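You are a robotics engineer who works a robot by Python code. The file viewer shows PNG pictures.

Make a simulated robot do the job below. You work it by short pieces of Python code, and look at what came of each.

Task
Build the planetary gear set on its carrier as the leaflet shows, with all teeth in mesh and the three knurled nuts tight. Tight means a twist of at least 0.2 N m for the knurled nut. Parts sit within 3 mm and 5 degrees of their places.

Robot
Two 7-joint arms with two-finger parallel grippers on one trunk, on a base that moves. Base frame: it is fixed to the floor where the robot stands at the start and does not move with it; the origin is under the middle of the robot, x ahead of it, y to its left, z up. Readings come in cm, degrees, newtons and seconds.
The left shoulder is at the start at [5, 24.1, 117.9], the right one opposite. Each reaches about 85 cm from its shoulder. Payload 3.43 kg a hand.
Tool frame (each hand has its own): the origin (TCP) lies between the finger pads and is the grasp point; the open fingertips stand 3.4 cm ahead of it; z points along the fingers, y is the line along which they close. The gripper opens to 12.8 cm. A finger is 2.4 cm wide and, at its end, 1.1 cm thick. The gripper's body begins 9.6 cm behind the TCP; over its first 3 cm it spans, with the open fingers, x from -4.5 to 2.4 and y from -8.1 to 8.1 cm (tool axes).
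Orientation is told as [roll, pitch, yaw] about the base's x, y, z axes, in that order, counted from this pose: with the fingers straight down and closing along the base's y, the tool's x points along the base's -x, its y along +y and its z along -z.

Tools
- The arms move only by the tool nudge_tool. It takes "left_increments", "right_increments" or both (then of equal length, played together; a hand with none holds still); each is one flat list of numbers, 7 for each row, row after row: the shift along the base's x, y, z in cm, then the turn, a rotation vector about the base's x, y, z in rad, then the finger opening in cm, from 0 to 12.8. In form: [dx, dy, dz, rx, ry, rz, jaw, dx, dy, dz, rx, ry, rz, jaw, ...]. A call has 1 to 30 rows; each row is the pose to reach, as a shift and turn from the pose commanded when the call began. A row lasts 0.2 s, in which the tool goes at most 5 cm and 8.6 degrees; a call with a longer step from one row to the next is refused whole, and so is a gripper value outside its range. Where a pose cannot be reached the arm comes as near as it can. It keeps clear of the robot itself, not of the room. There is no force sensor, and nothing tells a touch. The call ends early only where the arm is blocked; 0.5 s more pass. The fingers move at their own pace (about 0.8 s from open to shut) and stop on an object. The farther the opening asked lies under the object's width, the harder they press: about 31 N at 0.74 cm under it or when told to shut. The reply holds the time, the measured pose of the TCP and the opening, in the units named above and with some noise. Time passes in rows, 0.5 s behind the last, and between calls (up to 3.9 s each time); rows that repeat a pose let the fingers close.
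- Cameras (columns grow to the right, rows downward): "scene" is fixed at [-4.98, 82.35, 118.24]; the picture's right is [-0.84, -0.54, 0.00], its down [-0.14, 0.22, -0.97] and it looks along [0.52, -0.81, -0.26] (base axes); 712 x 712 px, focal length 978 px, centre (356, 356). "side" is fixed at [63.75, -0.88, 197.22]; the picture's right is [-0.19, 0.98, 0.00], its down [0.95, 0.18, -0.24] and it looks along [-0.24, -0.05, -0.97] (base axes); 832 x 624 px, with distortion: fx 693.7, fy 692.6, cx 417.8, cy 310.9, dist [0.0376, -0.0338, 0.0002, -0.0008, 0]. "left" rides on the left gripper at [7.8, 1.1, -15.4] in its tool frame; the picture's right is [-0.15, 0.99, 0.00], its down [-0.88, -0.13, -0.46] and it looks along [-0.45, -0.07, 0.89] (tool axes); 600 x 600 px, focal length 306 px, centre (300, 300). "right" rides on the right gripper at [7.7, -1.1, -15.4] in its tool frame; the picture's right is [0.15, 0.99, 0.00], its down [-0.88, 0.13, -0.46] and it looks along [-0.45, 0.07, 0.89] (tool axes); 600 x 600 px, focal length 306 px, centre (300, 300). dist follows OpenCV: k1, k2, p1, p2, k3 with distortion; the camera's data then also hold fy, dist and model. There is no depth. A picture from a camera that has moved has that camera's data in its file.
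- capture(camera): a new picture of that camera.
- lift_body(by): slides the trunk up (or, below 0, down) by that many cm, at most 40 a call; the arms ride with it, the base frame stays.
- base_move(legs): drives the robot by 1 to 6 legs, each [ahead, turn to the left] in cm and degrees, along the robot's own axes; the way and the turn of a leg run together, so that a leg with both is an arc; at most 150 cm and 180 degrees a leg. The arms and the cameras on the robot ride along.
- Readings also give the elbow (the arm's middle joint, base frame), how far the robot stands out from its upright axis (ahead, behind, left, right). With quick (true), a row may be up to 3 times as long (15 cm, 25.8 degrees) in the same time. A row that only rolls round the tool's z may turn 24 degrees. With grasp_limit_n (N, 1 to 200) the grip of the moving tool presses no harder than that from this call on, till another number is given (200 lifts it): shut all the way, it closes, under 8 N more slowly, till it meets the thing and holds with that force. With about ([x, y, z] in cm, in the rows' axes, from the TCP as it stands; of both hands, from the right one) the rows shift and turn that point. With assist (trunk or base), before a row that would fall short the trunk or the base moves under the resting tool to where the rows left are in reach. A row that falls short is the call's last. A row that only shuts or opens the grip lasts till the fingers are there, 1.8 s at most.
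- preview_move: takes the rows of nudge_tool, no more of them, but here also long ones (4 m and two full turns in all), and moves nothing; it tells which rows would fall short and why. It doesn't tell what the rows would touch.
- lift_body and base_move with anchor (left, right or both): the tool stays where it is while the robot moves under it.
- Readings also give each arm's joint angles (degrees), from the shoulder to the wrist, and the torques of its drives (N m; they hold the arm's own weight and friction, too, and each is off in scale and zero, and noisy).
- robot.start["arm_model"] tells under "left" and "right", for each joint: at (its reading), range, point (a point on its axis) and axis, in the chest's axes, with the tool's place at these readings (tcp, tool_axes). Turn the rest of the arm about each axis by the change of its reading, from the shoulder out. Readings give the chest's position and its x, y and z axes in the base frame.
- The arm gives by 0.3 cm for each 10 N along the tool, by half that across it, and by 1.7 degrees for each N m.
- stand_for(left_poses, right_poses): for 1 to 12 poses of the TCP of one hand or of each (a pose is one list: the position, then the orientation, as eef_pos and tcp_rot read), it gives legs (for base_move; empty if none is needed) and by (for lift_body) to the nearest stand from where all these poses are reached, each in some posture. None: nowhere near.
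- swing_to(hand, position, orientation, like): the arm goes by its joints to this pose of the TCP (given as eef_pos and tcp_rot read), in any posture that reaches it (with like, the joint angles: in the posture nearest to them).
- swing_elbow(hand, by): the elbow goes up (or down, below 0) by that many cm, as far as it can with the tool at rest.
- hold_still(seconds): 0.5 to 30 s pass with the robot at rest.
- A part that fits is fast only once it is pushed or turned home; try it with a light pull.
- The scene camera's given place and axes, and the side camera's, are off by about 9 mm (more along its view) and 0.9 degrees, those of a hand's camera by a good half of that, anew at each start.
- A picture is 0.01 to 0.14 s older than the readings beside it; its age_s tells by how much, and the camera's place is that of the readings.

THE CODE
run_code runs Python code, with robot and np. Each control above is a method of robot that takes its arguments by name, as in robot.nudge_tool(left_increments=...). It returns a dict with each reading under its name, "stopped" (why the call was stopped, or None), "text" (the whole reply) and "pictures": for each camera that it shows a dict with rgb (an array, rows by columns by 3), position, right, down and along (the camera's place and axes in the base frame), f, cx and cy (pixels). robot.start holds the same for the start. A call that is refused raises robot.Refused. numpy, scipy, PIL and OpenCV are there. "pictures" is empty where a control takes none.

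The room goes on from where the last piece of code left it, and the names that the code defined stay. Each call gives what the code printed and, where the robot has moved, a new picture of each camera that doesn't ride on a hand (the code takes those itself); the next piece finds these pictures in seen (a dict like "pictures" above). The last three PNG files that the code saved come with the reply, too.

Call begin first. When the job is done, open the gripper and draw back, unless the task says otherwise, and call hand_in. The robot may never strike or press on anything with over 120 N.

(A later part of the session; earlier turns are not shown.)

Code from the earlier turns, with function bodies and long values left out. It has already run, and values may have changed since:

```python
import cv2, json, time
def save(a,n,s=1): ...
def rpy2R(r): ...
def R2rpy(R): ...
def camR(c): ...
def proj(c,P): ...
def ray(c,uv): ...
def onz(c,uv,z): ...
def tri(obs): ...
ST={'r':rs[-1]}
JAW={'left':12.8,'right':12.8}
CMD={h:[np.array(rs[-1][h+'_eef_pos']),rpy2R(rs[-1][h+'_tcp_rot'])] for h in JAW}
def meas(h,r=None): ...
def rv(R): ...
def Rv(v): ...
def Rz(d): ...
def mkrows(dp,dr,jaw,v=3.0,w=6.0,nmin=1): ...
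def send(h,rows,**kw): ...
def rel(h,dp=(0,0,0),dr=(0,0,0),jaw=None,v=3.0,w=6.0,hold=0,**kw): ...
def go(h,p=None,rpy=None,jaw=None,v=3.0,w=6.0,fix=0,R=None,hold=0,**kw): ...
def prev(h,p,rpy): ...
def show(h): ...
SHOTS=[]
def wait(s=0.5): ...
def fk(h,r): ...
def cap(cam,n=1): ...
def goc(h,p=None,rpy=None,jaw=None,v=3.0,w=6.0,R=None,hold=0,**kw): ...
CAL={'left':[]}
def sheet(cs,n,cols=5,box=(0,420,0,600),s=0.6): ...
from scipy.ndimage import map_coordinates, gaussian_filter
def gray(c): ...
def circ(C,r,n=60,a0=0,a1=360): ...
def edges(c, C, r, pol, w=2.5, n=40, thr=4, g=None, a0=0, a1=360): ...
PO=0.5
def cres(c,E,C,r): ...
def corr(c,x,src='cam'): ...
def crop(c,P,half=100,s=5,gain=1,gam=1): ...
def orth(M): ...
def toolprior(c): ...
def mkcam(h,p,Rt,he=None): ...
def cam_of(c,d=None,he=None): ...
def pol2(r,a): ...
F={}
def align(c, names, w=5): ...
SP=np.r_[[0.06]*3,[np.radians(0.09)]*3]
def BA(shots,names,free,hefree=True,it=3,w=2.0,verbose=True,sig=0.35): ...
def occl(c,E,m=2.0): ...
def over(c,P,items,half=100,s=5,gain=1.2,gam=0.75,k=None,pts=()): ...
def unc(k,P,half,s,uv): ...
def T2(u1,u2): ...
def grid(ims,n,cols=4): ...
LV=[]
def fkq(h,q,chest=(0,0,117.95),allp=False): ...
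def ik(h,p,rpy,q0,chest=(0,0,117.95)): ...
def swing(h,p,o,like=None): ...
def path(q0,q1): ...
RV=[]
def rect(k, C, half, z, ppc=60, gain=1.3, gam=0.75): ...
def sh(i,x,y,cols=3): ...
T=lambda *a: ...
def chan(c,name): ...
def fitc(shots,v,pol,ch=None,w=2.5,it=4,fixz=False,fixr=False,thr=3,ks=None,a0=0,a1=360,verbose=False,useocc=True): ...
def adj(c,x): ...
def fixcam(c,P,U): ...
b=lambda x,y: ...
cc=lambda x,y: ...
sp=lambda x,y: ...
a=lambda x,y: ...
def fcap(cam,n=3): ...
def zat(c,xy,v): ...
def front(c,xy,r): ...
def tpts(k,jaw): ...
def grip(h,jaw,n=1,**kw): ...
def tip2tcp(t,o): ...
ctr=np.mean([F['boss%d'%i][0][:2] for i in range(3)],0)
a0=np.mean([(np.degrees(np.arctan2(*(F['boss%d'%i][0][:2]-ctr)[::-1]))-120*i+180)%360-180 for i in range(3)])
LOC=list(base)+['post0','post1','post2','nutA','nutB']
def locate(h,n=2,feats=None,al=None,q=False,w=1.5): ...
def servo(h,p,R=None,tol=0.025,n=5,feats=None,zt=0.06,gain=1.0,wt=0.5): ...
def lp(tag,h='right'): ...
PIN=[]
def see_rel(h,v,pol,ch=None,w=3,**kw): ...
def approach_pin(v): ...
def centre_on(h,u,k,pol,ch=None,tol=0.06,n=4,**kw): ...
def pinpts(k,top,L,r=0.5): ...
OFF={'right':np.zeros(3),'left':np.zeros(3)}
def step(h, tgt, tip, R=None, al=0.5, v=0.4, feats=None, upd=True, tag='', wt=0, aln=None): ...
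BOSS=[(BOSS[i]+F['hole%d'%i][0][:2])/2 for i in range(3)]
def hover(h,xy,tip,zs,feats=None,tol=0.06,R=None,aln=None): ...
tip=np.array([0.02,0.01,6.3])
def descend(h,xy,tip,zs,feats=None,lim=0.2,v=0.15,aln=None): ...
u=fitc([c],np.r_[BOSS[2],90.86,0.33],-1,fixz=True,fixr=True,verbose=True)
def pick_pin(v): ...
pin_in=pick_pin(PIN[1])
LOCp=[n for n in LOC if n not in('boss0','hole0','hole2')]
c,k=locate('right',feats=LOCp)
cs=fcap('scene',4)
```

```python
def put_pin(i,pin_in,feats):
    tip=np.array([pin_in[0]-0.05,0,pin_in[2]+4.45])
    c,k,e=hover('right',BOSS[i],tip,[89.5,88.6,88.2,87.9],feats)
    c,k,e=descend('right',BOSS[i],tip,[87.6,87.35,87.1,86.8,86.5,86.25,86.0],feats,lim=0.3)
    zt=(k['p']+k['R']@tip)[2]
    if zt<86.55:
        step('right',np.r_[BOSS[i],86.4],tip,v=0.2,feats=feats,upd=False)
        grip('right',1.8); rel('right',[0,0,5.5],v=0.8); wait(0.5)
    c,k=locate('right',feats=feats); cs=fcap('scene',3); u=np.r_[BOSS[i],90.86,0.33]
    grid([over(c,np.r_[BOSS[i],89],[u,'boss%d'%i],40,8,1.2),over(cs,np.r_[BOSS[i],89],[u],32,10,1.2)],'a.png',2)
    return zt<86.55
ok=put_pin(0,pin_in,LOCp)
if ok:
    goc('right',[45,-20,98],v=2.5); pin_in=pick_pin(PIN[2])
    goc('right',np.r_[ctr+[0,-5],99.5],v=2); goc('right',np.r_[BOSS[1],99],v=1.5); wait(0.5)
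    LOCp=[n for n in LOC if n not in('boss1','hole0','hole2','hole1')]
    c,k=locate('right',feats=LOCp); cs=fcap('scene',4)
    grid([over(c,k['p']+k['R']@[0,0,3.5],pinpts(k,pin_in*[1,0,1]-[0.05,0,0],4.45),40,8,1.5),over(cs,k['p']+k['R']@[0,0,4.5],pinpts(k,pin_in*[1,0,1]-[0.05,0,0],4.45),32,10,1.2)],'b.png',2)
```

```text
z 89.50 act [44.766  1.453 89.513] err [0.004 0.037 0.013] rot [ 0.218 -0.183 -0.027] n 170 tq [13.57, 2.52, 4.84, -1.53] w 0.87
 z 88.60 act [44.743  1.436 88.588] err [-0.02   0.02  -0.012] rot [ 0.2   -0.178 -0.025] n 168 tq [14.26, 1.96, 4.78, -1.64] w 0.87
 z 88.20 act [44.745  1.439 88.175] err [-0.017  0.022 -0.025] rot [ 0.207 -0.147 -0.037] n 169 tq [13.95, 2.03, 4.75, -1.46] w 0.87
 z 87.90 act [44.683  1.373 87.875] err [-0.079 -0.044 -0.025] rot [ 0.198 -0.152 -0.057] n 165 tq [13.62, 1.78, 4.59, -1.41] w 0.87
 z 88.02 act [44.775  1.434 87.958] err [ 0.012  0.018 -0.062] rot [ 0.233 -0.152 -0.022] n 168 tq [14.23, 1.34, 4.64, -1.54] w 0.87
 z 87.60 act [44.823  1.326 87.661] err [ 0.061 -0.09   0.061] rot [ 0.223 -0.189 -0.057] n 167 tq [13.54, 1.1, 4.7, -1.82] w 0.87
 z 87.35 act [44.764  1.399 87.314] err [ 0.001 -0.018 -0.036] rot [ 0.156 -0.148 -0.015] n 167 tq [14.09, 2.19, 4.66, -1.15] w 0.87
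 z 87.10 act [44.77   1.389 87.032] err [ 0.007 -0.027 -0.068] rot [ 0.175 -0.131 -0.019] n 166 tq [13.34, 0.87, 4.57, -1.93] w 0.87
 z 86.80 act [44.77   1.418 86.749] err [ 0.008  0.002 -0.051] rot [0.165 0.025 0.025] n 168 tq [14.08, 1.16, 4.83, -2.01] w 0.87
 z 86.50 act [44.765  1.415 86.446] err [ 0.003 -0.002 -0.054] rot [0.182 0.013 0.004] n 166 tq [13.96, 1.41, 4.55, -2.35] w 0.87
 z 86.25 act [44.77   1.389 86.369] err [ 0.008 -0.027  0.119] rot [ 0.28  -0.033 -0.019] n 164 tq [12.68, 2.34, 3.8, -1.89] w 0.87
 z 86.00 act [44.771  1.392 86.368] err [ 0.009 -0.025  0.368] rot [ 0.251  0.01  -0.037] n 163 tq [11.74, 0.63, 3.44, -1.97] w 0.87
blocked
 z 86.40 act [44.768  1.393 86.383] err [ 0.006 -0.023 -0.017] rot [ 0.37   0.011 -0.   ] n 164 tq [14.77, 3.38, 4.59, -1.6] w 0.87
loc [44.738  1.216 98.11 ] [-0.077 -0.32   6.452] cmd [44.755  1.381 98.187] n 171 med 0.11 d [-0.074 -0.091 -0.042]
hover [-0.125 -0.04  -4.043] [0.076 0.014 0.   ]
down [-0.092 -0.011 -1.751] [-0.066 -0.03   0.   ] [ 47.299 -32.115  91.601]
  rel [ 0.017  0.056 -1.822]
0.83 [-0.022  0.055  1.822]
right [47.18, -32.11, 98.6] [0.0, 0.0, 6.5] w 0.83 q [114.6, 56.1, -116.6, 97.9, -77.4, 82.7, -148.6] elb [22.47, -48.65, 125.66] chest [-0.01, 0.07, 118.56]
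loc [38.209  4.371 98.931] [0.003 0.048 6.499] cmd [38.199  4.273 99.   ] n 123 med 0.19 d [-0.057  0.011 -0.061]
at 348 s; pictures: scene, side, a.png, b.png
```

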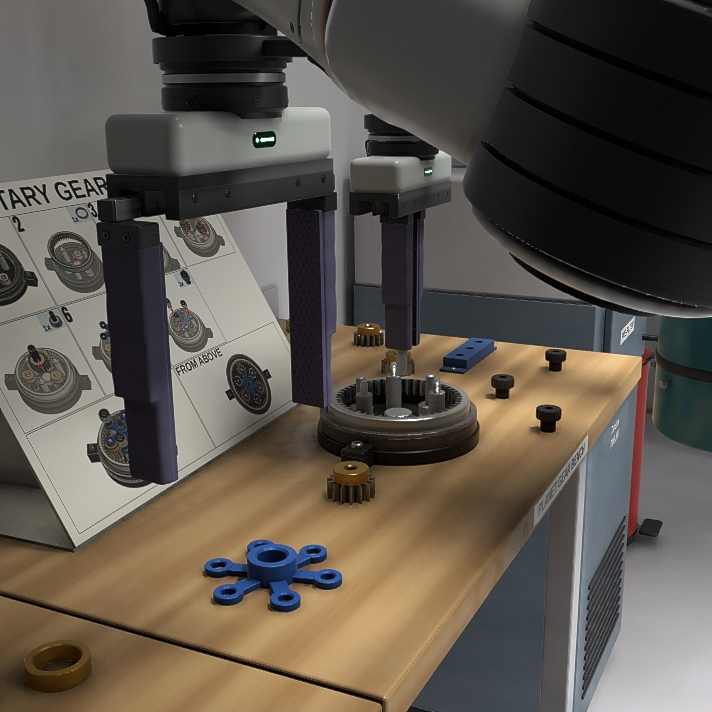

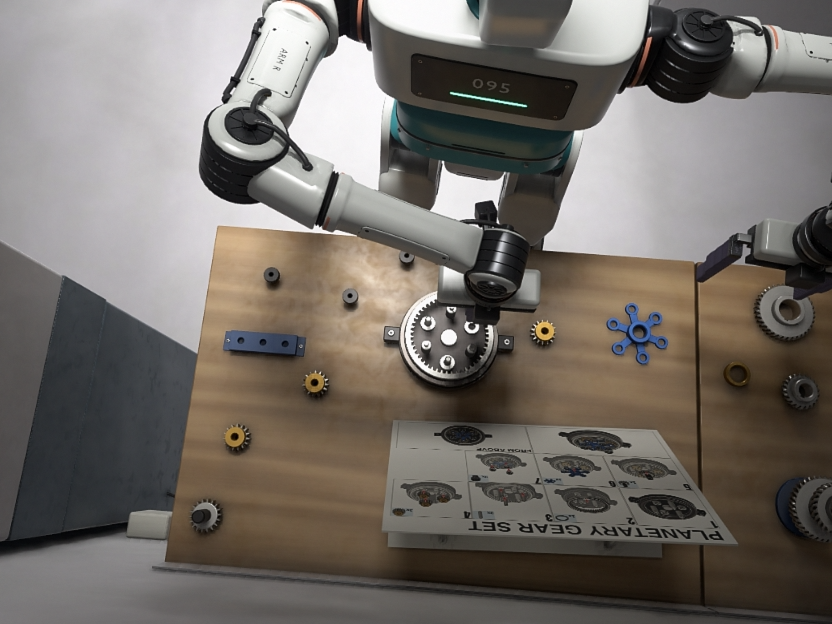

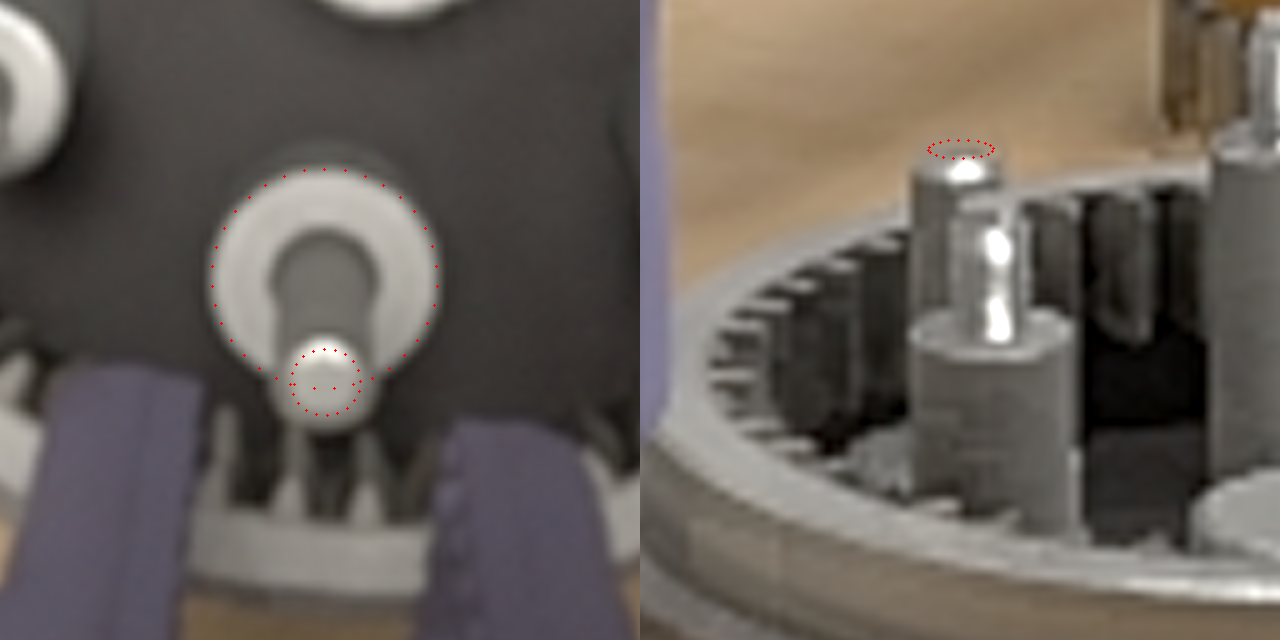

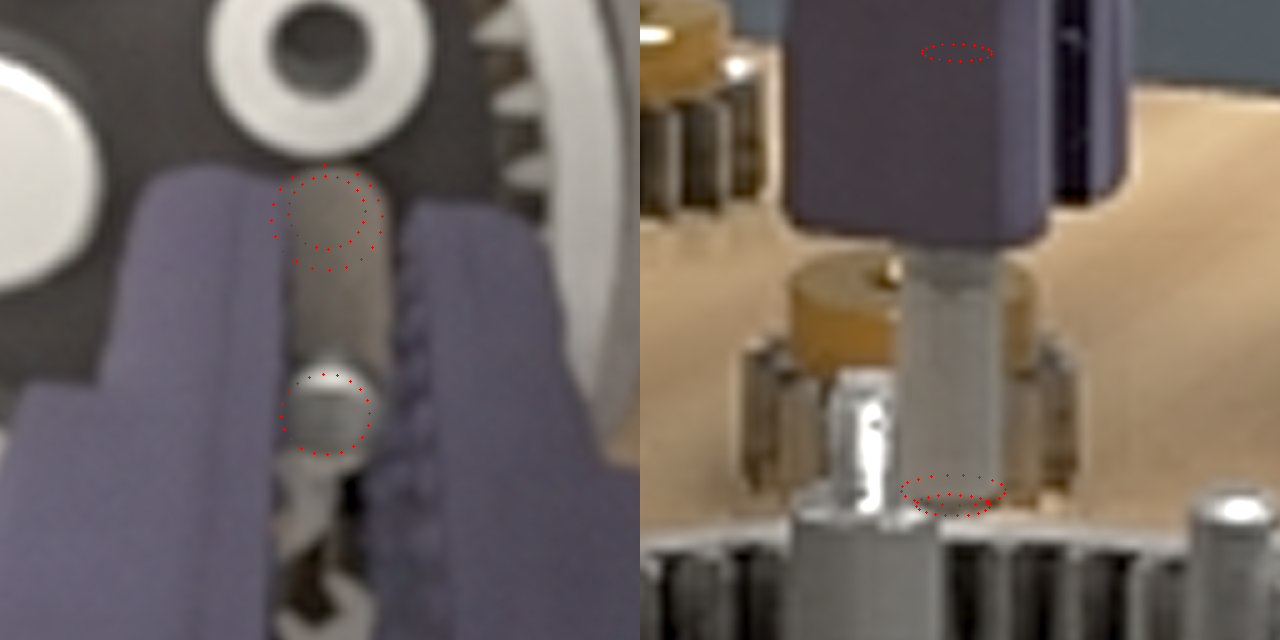

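```python
LOCp=[n for n in LOC if n not in('hole0','hole2','hole1')]
ok=put_pin(1,pin_in,LOCp)
SV=[]
if ok:
    goc('right',np.r_[BOSS[1],99],jaw=12)
    for p,o in [([43,1,97],[0,0,6]),([47,0,97],[0,0,6]),([42,-3,97],[0,0,-55]),([40,-3,97],[0,0,-115]),([41,3,97],[0,0,55])]:
        goc('right',p,o); wait(0.5); c,k=locate('right',feats=LOCp); SV.append(c)
    grid([rect(cam_of(c),ctr,11,89.07,28) for c in SV],'b.png',3)
```

```text
z 89.50 act [38.098  4.212 89.386] err [-0.101 -0.061 -0.114] rot [-0.001  0.046  0.065] n 129 tq [11.99, 1.72, 4.73, -1.52] w 0.83
 z 88.60 act [38.22   4.279 88.718] err [0.021 0.005 0.118] rot [-0.013  0.004  0.071] n 127 tq [12.29, 3.17, 4.51, -1.47] w 0.83
 z 88.20 act [38.211  4.289 88.229] err [0.012 0.016 0.029] rot [-0.061  0.027  0.059] n 121 tq [12.55, 2.57, 4.69, -1.43] w 0.83
 z 87.90 act [38.283  4.206 87.784] err [ 0.084 -0.067 -0.116] rot [-0.039  0.041  0.054] n 112 tq [12.87, 1.76, 4.66, -1.52] w 0.83
 z 88.02 act [38.191  4.159 87.912] err [-0.008 -0.114 -0.108] rot [-0.048  0.034  0.044] n 111 tq [12.43, 2.51, 4.9, -1.53] w 0.83
 z 87.90 act [38.286  4.227 87.824] err [ 0.087 -0.046 -0.076] rot [-0.065  0.015  0.048] n 109 tq [12.95, 2.64, 4.57, -1.63] w 0.83
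 z 88.02 act [38.196  4.222 87.996] err [-0.003 -0.052 -0.024] rot [-0.073  0.039  0.061] n 112 tq [12.72, 2.79, 4.81, -1.59] w 0.83
 z 87.60 act [38.182  4.377 87.619] err [-0.017  0.104  0.019] rot [-0.018 -0.01   0.067] n 114 tq [12.51, 3.01, 4.73, -1.15] w 0.83
 z 87.35 act [38.192  4.348 87.426] err [-0.007  0.075  0.076] rot [-0.011  0.021  0.056] n 111 tq [12.43, 1.75, 4.8, -1.32] w 0.83
 z 87.10 act [38.18   4.266 87.319] err [-0.019 -0.007  0.219] rot [-0.085 -0.166  0.032] n 111 tq [12.44, 2.23, 4.22, -0.69] w 0.83
 z 86.80 act [38.177  4.276 86.841] err [-0.022  0.003  0.041] rot [-0.213 -0.096  0.02 ] n 105 tq [11.82, 0.5, 5.11, -0.63] w 0.83
 z 86.50 act [38.195  4.274 86.621] err [-0.004  0.001  0.121] rot [-0.226 -0.071  0.026] n 107 tq [11.88, 0.59, 5.27, -1.16] w 0.83
 z 86.25 act [38.194  4.272 86.417] err [-0.005 -0.002  0.167] rot [-0.328 -0.148  0.041] n 107 tq [11.52, 0.19, 5.34, -0.96] w 0.83
 z 86.00 act [38.209  4.269 86.338] err [ 0.01  -0.004  0.338] rot [-0.268 -0.155 -0.009] n 106 tq [9.47, -0.77, 4.14, -1.18] w 0.83
blocked
 z 86.40 act [38.2    4.272 86.355] err [ 0.001 -0.001 -0.045] rot [-0.286 -0.094  0.024] n 107 tq [12.73, 1.73, 5.82, -0.6] w 0.83
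loc [38.075  4.316 98.273] [0.21  0.164 6.49 ] cmd [38.108  4.372 98.249] n 137 med 0.18 d [ 0.02  -0.086 -0.048]
loc [43.158  1.046 96.871] [0.093 0.039 6.015] cmd [43.  1. 97.] n 185 med 0.11 d [ 0.054 -0.017 -0.02 ]
loc [47.094  0.076 96.915] [0.076 0.032 6.08 ] cmd [47.  0. 97.] n 181 med 0.24 d [0. 0. 0.]
loc [42.034 -3.072 96.97 ] [  0.107   0.192 -55.172] cmd [42. -3. 97.] n 179 med 0.14 d [ 0.064 -0.038 -0.024]
loc [40.012 -3.123 97.033] [   0.065    0.154 -115.07 ] cmd [40. -3. 97.] n 185 med 0.27 d [-0.  0.  0.]
loc [40.961  2.958 96.974] [-0.081  0.148 55.142] cmd [41.  3. 97.] n 164 med 0.12 d [-0.007 -0.069 -0.023]
at 381 s; pictures: scene, side, a.png, b.png
```

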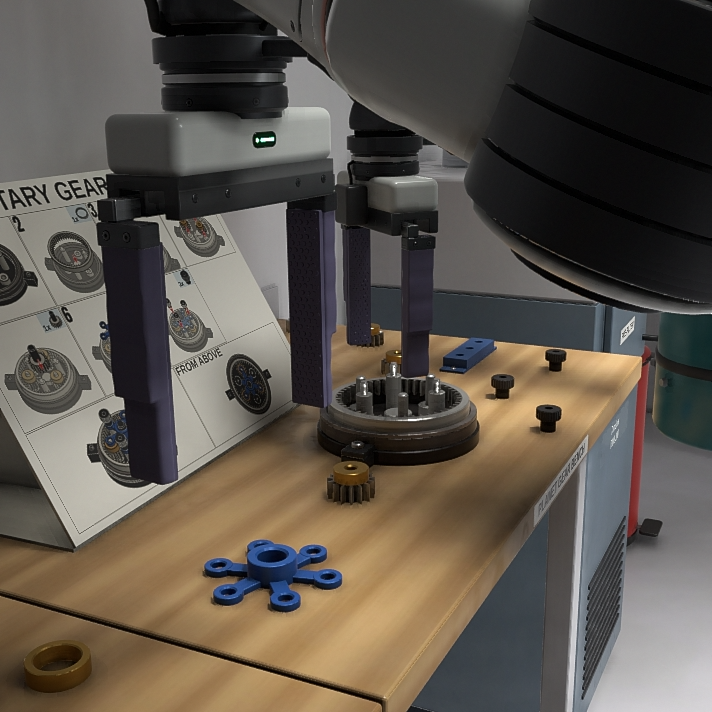

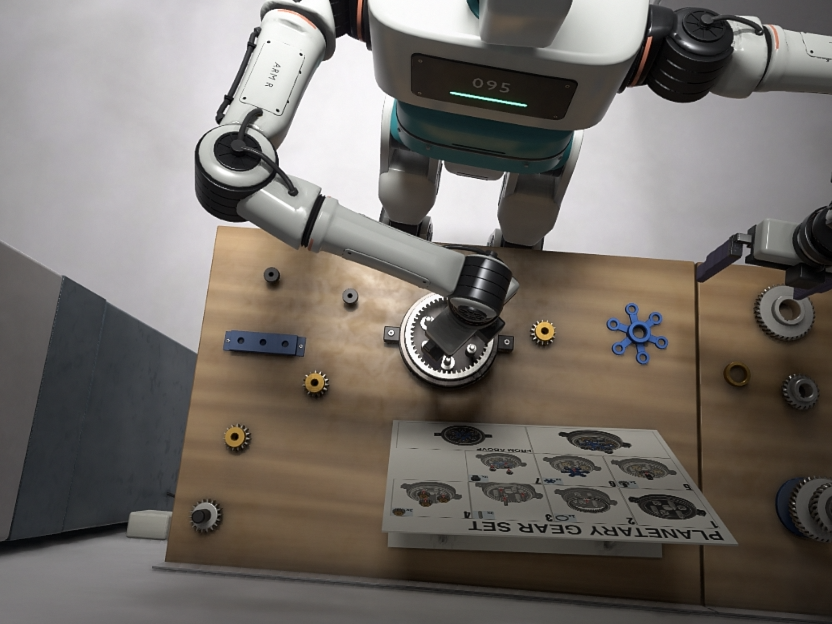

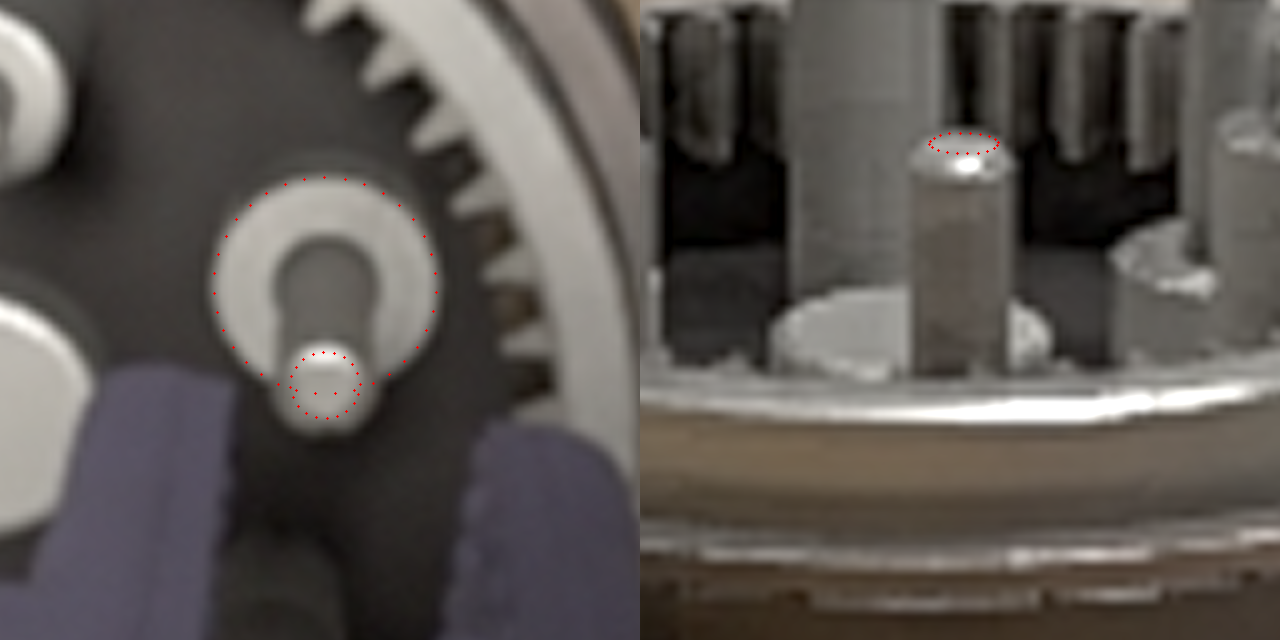

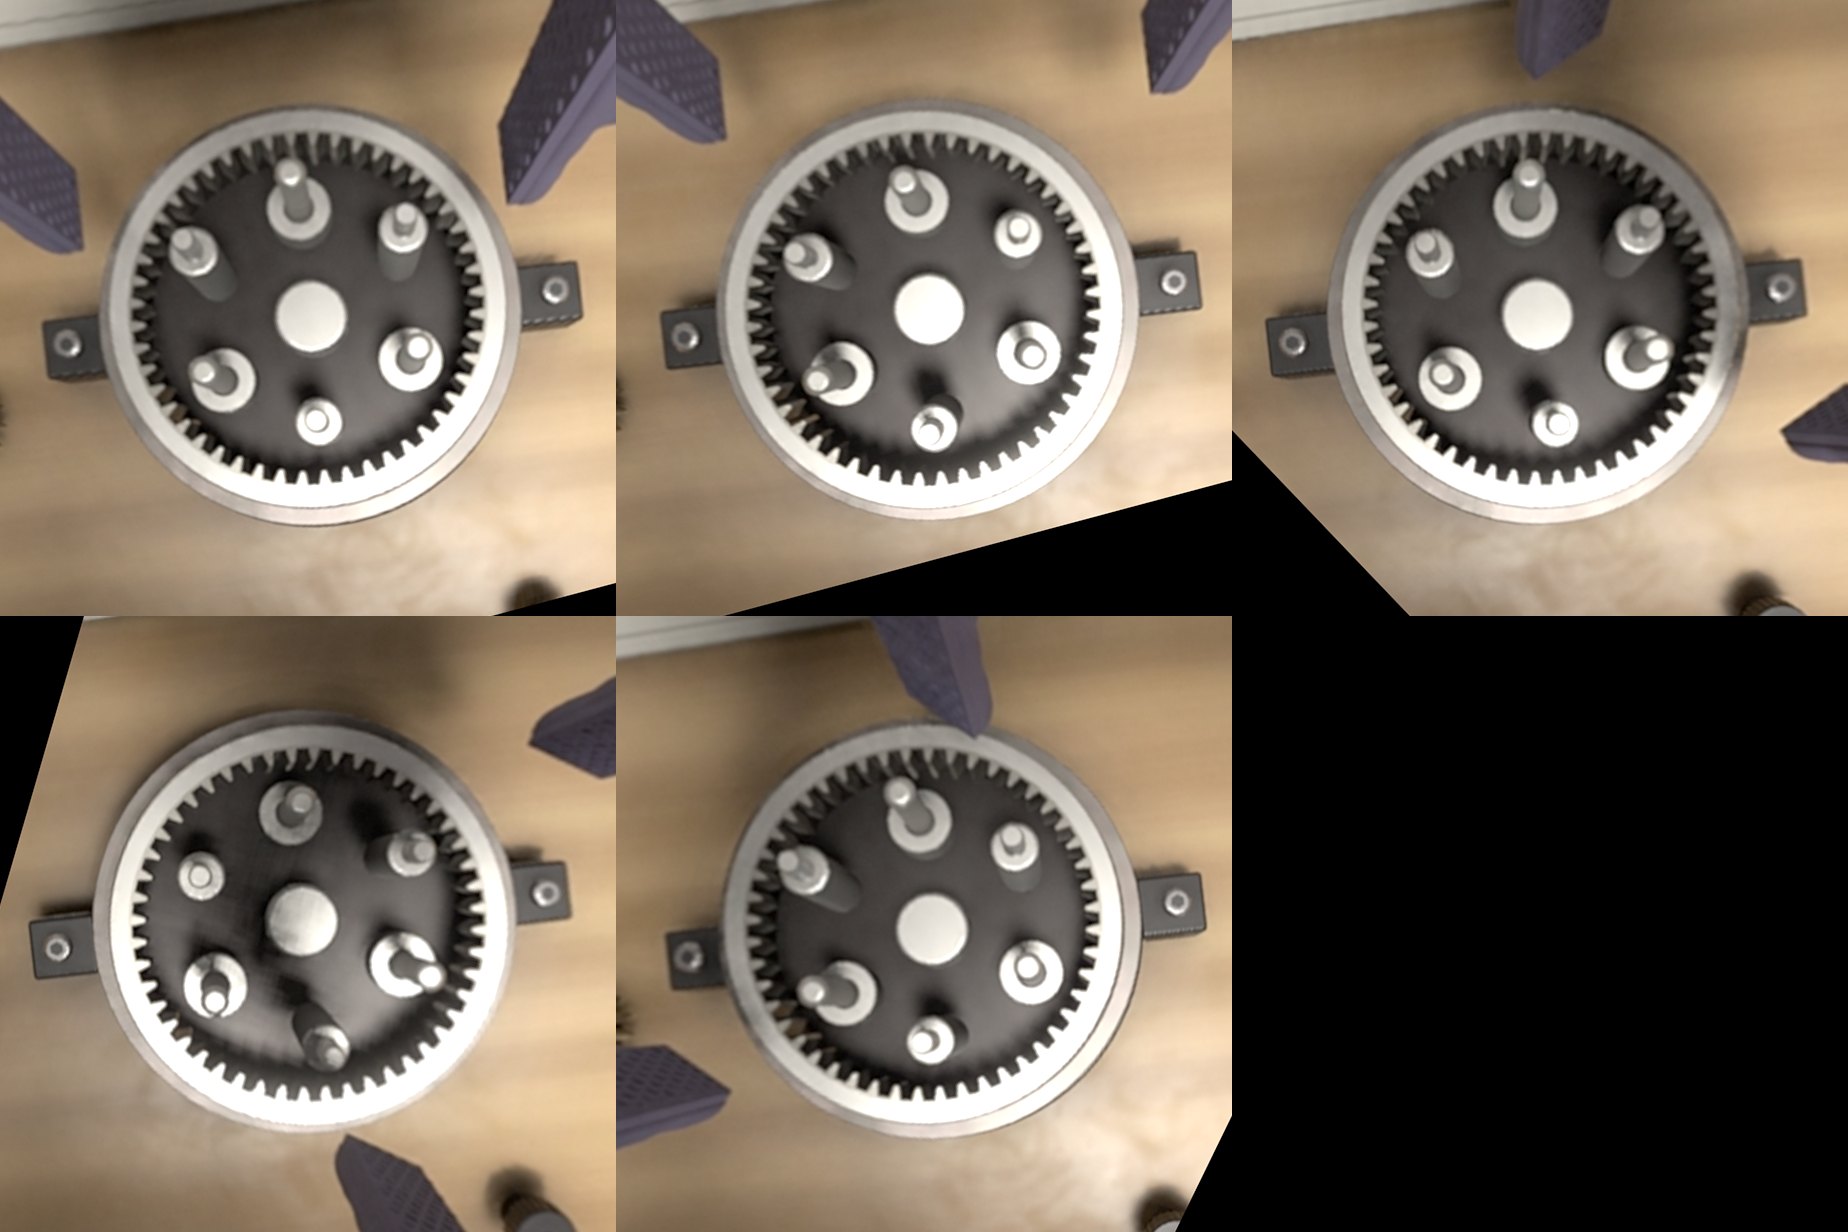

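```python
def solve_pose(c,feats,w=1.5,it=3,sig=0.3):
    d=c.get('d',np.zeros(6)).copy(); k=cam_of(c,d)
    for t in range(it):
        k=cam_of(c,d); ob=[]
        for n in feats:
            v,pl=F[n][:2]; ch=F[n][2] if len(F[n])>2 else None
            if (v[:3]-k['position'])@k['along']<3: continue
            E=edges(k,v[:3],v[3],pl,w if t else w+0.5,n=int(np.clip(v[3]*24,14,90)),thr=6,g=chan(c,ch)); E=E[~occl(c,E)]
            if len(E)>4: ob.append((0,n,E))
        def f(x):
            kk=cam_of(c,x); return np.concatenate([cres(kk,E,F[n][0][:3],F[n][0][3]) for _,n,E in ob])
        for j in range(5):
            e=f(d); J=np.array([(f(d+1e-5*np.eye(6)[i])-e)/1e-5 for i in range(6)]).T
            W=0.36/sig**2/(1+(e/sig)**2)
            d=d-np.linalg.solve(J.T@(J*W[:,None])+np.diag(1/SP**2),J.T@(W*e)+d/SP**2)
    c['d']=d; c['ob']=ob; c['med']=np.median(abs(f(d))); return cam_of(c)
def locate(h,n=2,feats=None,al=None,q=False,w=1.5):
    c=cap(h,n); feats=feats or LOC
    k=solve_pose(c,feats,w)
    if not q: print('loc',k['p'],R2rpy(k['R']),'cmd',CMD[h][0],'n',sum(len(E) for _,_,E in c['ob']),'med %.2f'%c['med'],'d',c['d'][:3])
    return c,k
for c in SV: c.pop('d',None); solve_pose(c,LOCp); print(c['d'][:3],c['med'])
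F['ringo']=[fitc(SV,np.r_[ctr,89.07,7.07],-1,w=1.5,verbose=True),-1]
F['ringi']=[fitc(SV,np.r_[ctr,89.07,6.3],1,w=1.5,verbose=True,fixz=True),1]
ALLC=CAL['left']+CAL['right']
F['bolt0']=[fitc(ALLC+SV,[41.8,-8.4,87.0,0.45],-1,w=2,verbose=True,it=6),-1]
F['bolt1']=[fitc(ALLC+SV,[39.6,10.3,87.0,0.45],-1,w=2,verbose=True,it=6),-1]
F['rimo']=[fitc(SV,np.r_[ctr,87.95,7.9],0,'br',w=1.5,verbose=True,it=6),0,'br']
POST=[pol2(4.135,a0+60+120*i) for i in range(3)]
for i in range(3): F['stud%d'%i]=[fitc(ALLC+SV,np.r_[POST[i],91.5,0.28],-1,w=1.5,verbose=True,it=5),-1]
print(POST,[F['post%d'%i][0] for i in range(3)])
def phase(c,k,C,r,N,ch=None,mask=None,prof=False,ang=None):
    a=np.radians(np.arange(0,360,0.25)); g=chan(c,ch); I=0
    for rr in np.atleast_1d(r):
        u=proj(k,np.array(C)+rr*np.stack([np.cos(a),np.sin(a),0*a],1)); I=I+map_coordinates(g,[u[:,1]-PO,u[:,0]-PO],order=1)
    ok=~occl(c,u) if c['cam'] in JAW else np.ones(len(a),bool)
    if ang is not None: ok&=abs((np.degrees(a)-ang[0]+180)%360-180)<ang[1]
    from scipy.ndimage import uniform_filter1d,gaussian_filter1d,minimum_filter1d
    n=int(round(1440/N)); w=gaussian_filter1d(minimum_filter1d(ok*1.0,n//2*2+1,mode='wrap'),n/3,mode='wrap')*ok
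    I=I/len(np.atleast_1d(r)); m=uniform_filter1d(I,n,mode='wrap'); zc=((I-m)/(m+20)*w*np.exp(1j*N*a))
    z=zc.sum()/max(w.sum(),1); return np.degrees(np.angle(z))/N%(360/N),abs(z)
for c in SV: print([np.round(phase(c,cam_of(c),np.r_[ctr,89.07],[6.0,6.1,6.2],48,ang=(a0+120*i,30)),2) for i in range(3)],phase(c,cam_of(c),np.r_[ctr,89.07],[6.0,6.1,6.2],48))
grid([over(c,np.r_[ctr,88],['ringo','rimo','bolt0','bolt1','stud0','stud1','stud2'],150,3) for c in (SV[0],SV[3])],'a.png',2)
```

```text
[ 0.054 -0.017 -0.02 ] 0.10447521490282385
[-0.002  0.008 -0.01 ] 0.1796997426877297
[ 0.064 -0.038 -0.025] 0.13709149708171797
[-0.021  0.001 -0.022] 0.23082616995380173
[-0.006 -0.069 -0.025] 0.11831717930611246
[40.602  0.949 89.263  7.011] n 594 med 0.11
[40.639  0.967 89.07   6.32 ] n 507 med 0.33
[41.693 -8.404 87.441  0.472] n 549 med 0.22
[39.615 10.303 87.453  0.498] n 505 med 0.24
[40.634  0.95  87.923  7.926] n 474 med 0.12
[42.304  4.737 91.636  0.308] n 504 med 0.22
[36.562  0.489 91.541  0.286] n 513 med 0.19
[43.113 -2.372 91.632  0.309] n 540 med 0.20
[array([42.305,  4.741]), array([36.545,  0.485]), array([43.111, -2.375])] [array([42.309,  4.738, 90.21 ,  0.801]), array([36.536,  0.484, 90.256,  0.756]), array([43.111, -2.373, 90.194,  0.798])]
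[array([5.94, 0.22]), array([5.93, 0.34]), array([5.56, 0.39])] (np.float64(5.7851468584305925), np.float64(0.3198773002307978))
[array([6.09, 0.22]), array([6.13, 0.4 ]), array([5.3 , 0.36])] (np.float64(5.811925979593001), np.float64(0.308294758292241))
[array([5.74, 0.23]), array([6.18, 0.4 ]), array([5.62, 0.37])] (np.float64(5.85404647487265), np.float64(0.31508859693144664))
[array([5.57, 0.25]), array([6.55, 0.41]), array([5.38, 0.38])] (np.float64(5.882920309667967), np.float64(0.3076128391007274))
[array([6.18, 0.23]), array([5.88, 0.32]), array([5.37, 0.39])] (np.float64(5.751076677352598), np.float64(0.30463574672075683))
at 381 s; pictures: a.png
```

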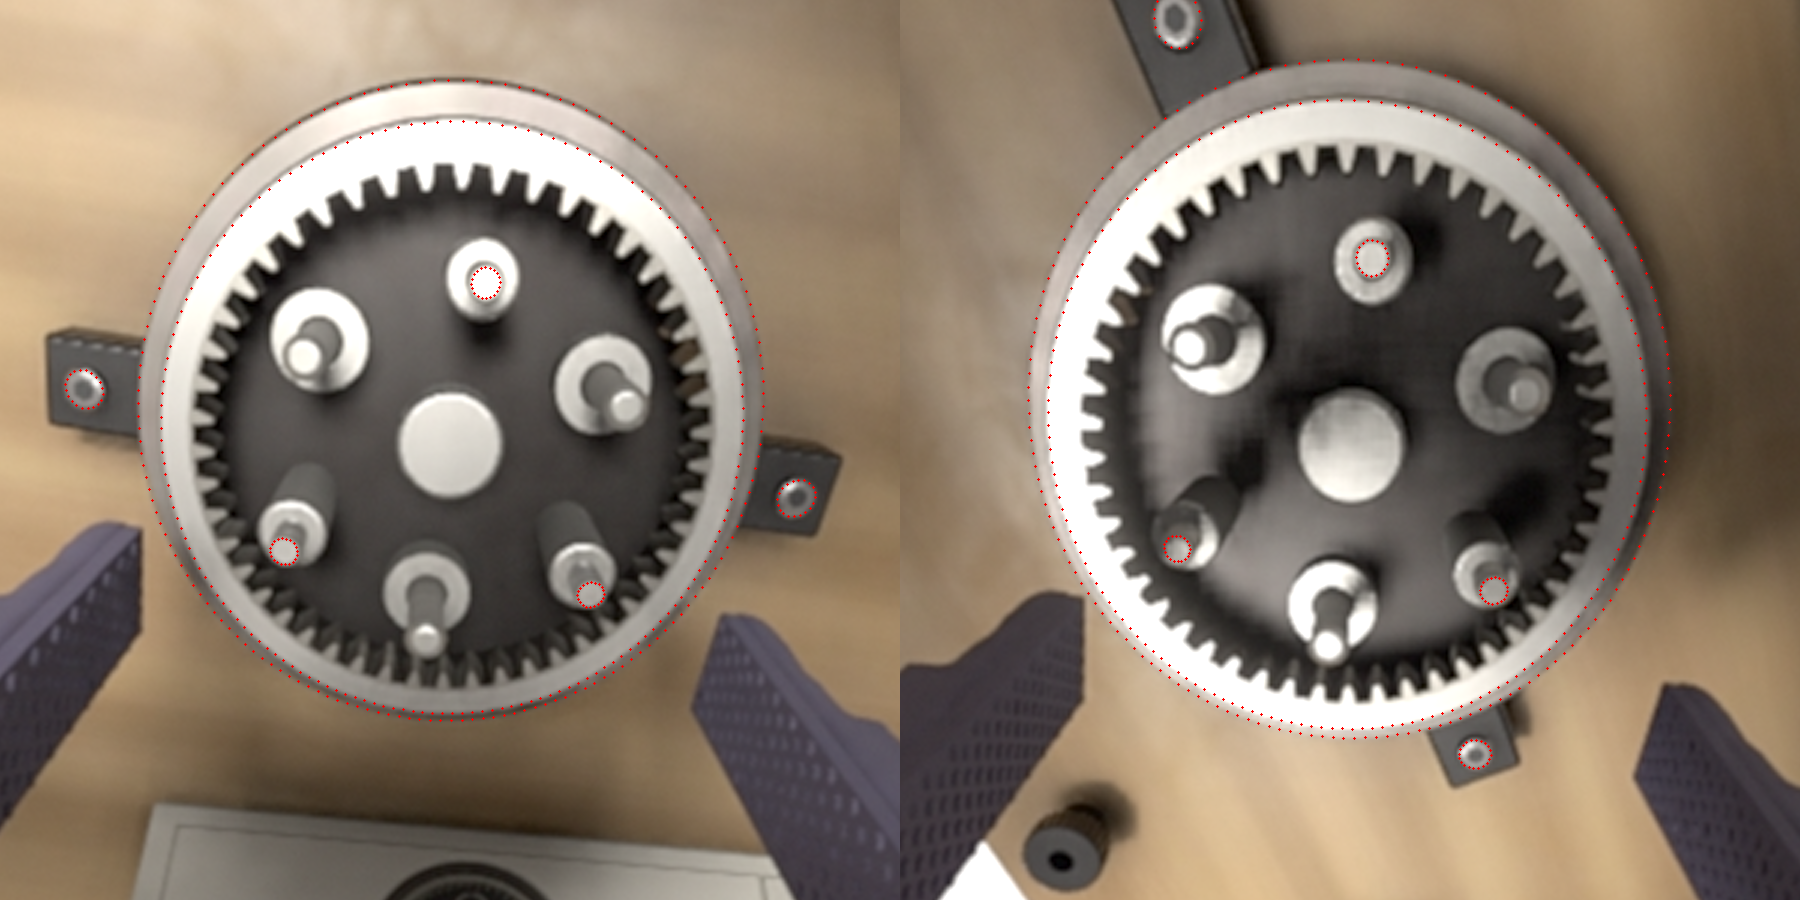

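```python
HELD={'left':None,'right':None}
_occl0=occl
def occl(c,E,m=2.0):
    if len(E)==0: return np.zeros(0,bool)
    o=_occl0(c,E)
    if c.get('held') is not None:
        if 'hmask' not in c:
            k=mkcam(c['cam'],np.zeros(3),np.eye(3)); M=np.zeros((600,600),np.uint8)
            for body in c['held']:
                P=np.vstack([circ(v[:3],v[3]+0.1,24) for v in body]); cv2.fillConvexPoly(M,cv2.convexHull(proj(k,P).astype(np.int32)),1)
            c['hmask']=cv2.dilate(M,np.ones((3,3),np.uint8))
        if c.get('useheld',True): o=o|(c['hmask'][np.clip(E[:,1].astype(int),0,599),np.clip(E[:,0].astype(int),0,599)]>0)
    return o
def locate(h,n=2,feats=None,al=None,q=False,w=1.5):
    c=cap(h,n); feats=feats or LOC; c['held']=HELD[h]; c['useheld']=True
    k=solve_pose(c,feats,w); c['useheld']=False
    if not q: print('loc',k['p'],R2rpy(k['R']),'cmd',CMD[h][0],'n',sum(len(E) for _,_,E in c['ob']),'med %.2f'%c['med'],'d',c['d'][:3])
    return c,k
RED=['post0','post1','post2','nutA','nutB','rimo','bolt0','bolt1','ringo']
for c in SV:
    d0=c['d'].copy(); c.pop('d'); solve_pose(c,RED); print(c['d'][:3]-d0[:3],np.degrees(c['d'][3:]-d0[3:])); c['d']=d0
for z in (88.9,89.1,89.3):
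    A=np.array([[phase(c,cam_of(c),np.r_[ctr,z],[6.0,6.1,6.2],48,ang=(a0+120*i,30))[0] for i in range(3)] for c in SV]); print(z,A.mean(0),A.std(0))
for n,idx in (('p1h',(2,4,5,6,8)),('p2h',(6,7,8,9))):
    print(n,[np.round(phase(RV[i],cam_of(RV[i]),np.r_[fitc([RV[i]],F[n][0],1,fixz=True,fixr=True)[:2],86.58],[1.8,1.9],15,ch='b'),2) for i in idx])
print('p3',[np.round(phase(c,cam_of(c),np.r_[fitc([c],F['p3h'][0],1,fixz=True,fixr=True)[:2],86.58],[1.8,1.9],15,ch='b'),2) for c in LV[:4]])
```

```text
[0.001 0.001 0.016] [0.006 0.004 0.027]
[ 0.002 -0.002  0.007] [-0.     0.021  0.002]
[-0.002  0.001 -0.004] [-0.006  0.018  0.005]
[-0.005  0.001 -0.021] [-0.033 -0.001  0.019]
[ 0.004  0.002 -0.006] [0.007 0.029 0.005]
88.9 [5.961 5.988 5.551] [0.41  0.429 0.241]
89.1 [5.892 6.16  5.428] [0.19  0.202 0.101]
89.3 [5.826 6.335 5.303] [0.048 0.033 0.049]
p1h [array([23.93,  0.11]), array([0.46, 0.26]), array([23.91,  0.2 ]), array([0.26, 0.31]), array([0.18, 0.3 ])]
p2h [array([22.38,  0.12]), array([22.36,  0.12]), array([23.06,  0.12]), array([22.41,  0.14])]
p3 [array([3.22, 0.15]), array([3.25, 0.1 ]), array([3.73, 0.09]), array([3.43, 0.12])]
at 381 s; pictures: none, as the robot has not moved
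```

```python
PHP=[16.4,18.1,14.75]; ZH=87.6
def approach_planet(h,v,yaw,jaw=4.4):
    v=np.array(v,float); v[2]=ZH; v[3]=0.595
    goc(h,np.r_[v[:2],95],[0,0,yaw],jaw=jaw,v=2.5); goc(h,np.r_[v[:2],91.8],v=1); wait(0.5)
    c,k,u=see_rel(h,v,1,thr=4); print('hover',u[:3]-k['p'],u[:3]-v[:3],'phase',phase(c,k,np.r_[u[:2],86.62],[1.8,1.9],15,ch='b'))
    assert np.linalg.norm(u[:2]-v[:2])<0.25
    goc(h,np.r_[v[:2],90.27],v=0.5); wait(0.5)
    c,k,u=see_rel(h,v,1,thr=4); print('down',u[:3]-k['p'],u[:3]-v[:3],k['p'])
    k,u=centre_on(h,u,k,1,thr=4,tol=0.07)
    return SHOTS[-1],k,u
goc('right',[46,-12,97],[0,0,-8],v=2.5)
c,k,u=approach_planet('right',F['p1h'][0],-8.1)
save(over(c,u[:3],[u,np.r_[u[:3],1.5]],60,7,1.3),'a.png')
```

```text
hover [ 0.131  0.069 -4.112] [ 0.071 -0.081  0.   ] phase (np.float64(0.08127342740839961), np.float64(0.10367479661061009))
down [-0.007  0.012 -2.67 ] [0.075 0.011 0.   ] [ 51.976 -18.663  90.27 ]
at 388 s; pictures: scene, side, a.png
```

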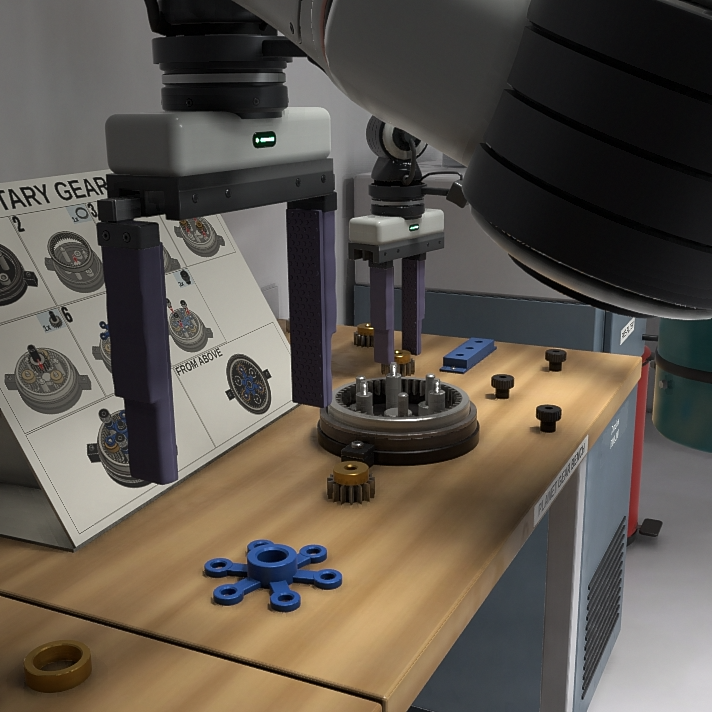

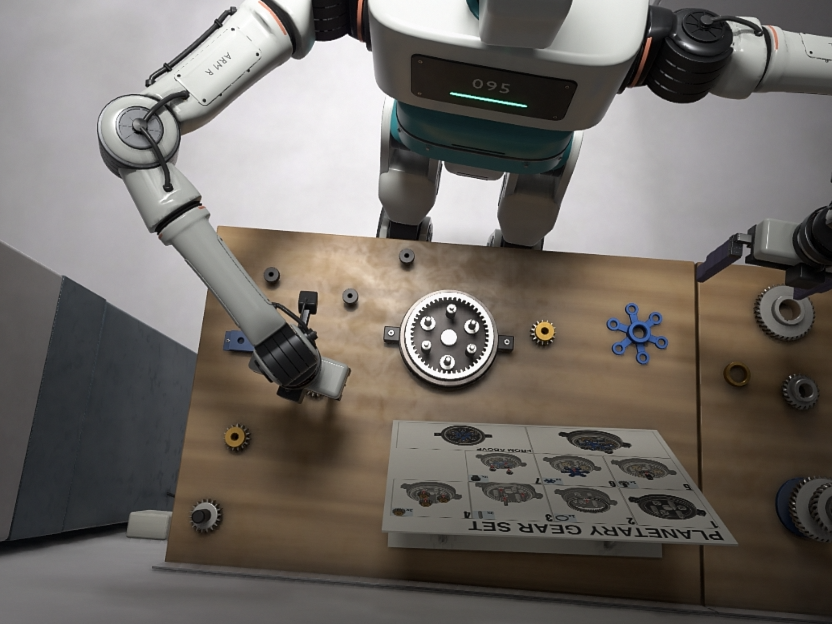

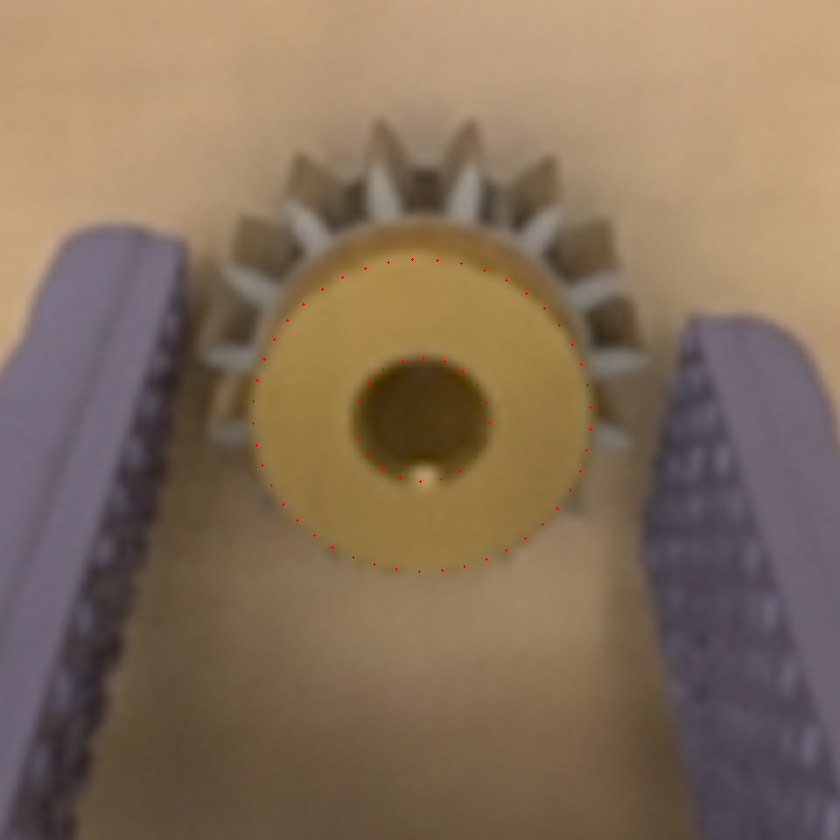

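```python
def teethpts(C,ph,N,r0,r1):
    return [np.array(C)+r*np.array([np.cos(a),np.sin(a),0]) for a in np.radians(ph+np.arange(N)*360/N) for r in np.linspace(r0,r1,3)]
def planet_inhand(h,c,k,zt,x0=(0,0)):
    C=k['p']+k['R']@np.r_[x0,zt]
    u=fitc([c],np.r_[C,0.6],1,w=2.5,fixz=True,it=5,thr=4); u2=fitc([c],np.r_[u[:3],1.52],-1,'yb',w=2,fixz=True,fixr=True,useocc=True)
    ph=phase(c,k,u[:3]-[0,0,0.98],[1.8,1.9],15,ch='b',ang=(R2rpy(k['R'])[2]+180,80))
    t=k['R'].T@(u[:3]-k['p']); print('hole',t,u[3],'hub',k['R'].T@(u2[:3]-k['p']),'phase',ph,'rel',(ph[0]-R2rpy(k['R'])[2])%24)
    return t,(ph[0]-R2rpy(k['R'])[2])%24,u,ph[0]
def lift_planet(h,k,u):
    zt=k['p'][2]-ZH
    grip(h,3.3); grip(h,2.0); print('w',ST['r'][h+'_gripper_width'])
    rel(h,[0,0,1.0],v=0.4); rel(h,[0,0,7.2],v=1.5); wait(0.5)
    c=cap(h,3); k=cam_of(c); t,pr,u,ph=planet_inhand(h,c,k,zt)
    HELD[h]=[[np.r_[t,1.5],np.r_[t+[0,0,1],2.15],np.r_[t+[0,0,2.6],2.15]]]
    return t,pr,over(c,u[:3],[u,np.r_[u[:3],1.5]],50,7,1.3,pts=teethpts(u[:3]-[0,0,0.98],ph,15,1.7,2.1))
t,pr,im1=lift_planet('right',k,u)
def yawfor(ph,pr,N,near=6.5): p=360/N; return near+((ph-pr-near+p/2)%p-p/2)
yaw=yawfor(PHP[2],pr,15); print(yaw)
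goc('right',np.r_[BOSS[2],98.5],[0,0,yaw],v=2); wait(0.5)
LP=RED+['pad']
c,k=locate('right',feats=LP); t2,pr2,u,ph=planet_inhand('right',c,k,t[2]); cs=fcap('scene',3)
im2=over(c,u[:3],[u,np.r_[u[:3],1.5]],50,7,1.3,pts=teethpts(u[:3]-[0,0,0.98],ph,15,1.7,2.1))
im3=over(cs,u[:3]-[0,0,2],[np.r_[u[:3],1.5],np.r_[u[:3]-[0,0,2.6],2.1]],35,10,1.3)
grid([im1,im2,im3],'a.png',3)
```

```text
w 3.02
hole [0.003 0.015 2.669] 0.6248679195160438 hub [0.031 0.031 2.669] phase (np.float64(0.054880117934126824), np.float64(0.15493051383528458)) rel 7.977903763480997
6.772096236519003
loc [39.031 -2.878 98.441] [0.041 0.054 6.554] cmd [39.004 -2.836 98.5  ] n 167 med 0.18 d [-0.002 -0.021 -0.007]
hole [-0.006  0.02   2.669] 0.6139535690790656 hub [-0.003  0.032  2.669] phase (np.float64(14.951320605398797), np.float64(0.1876282933933936)) rel 8.39742624174228
at 396 s; pictures: scene, side
```

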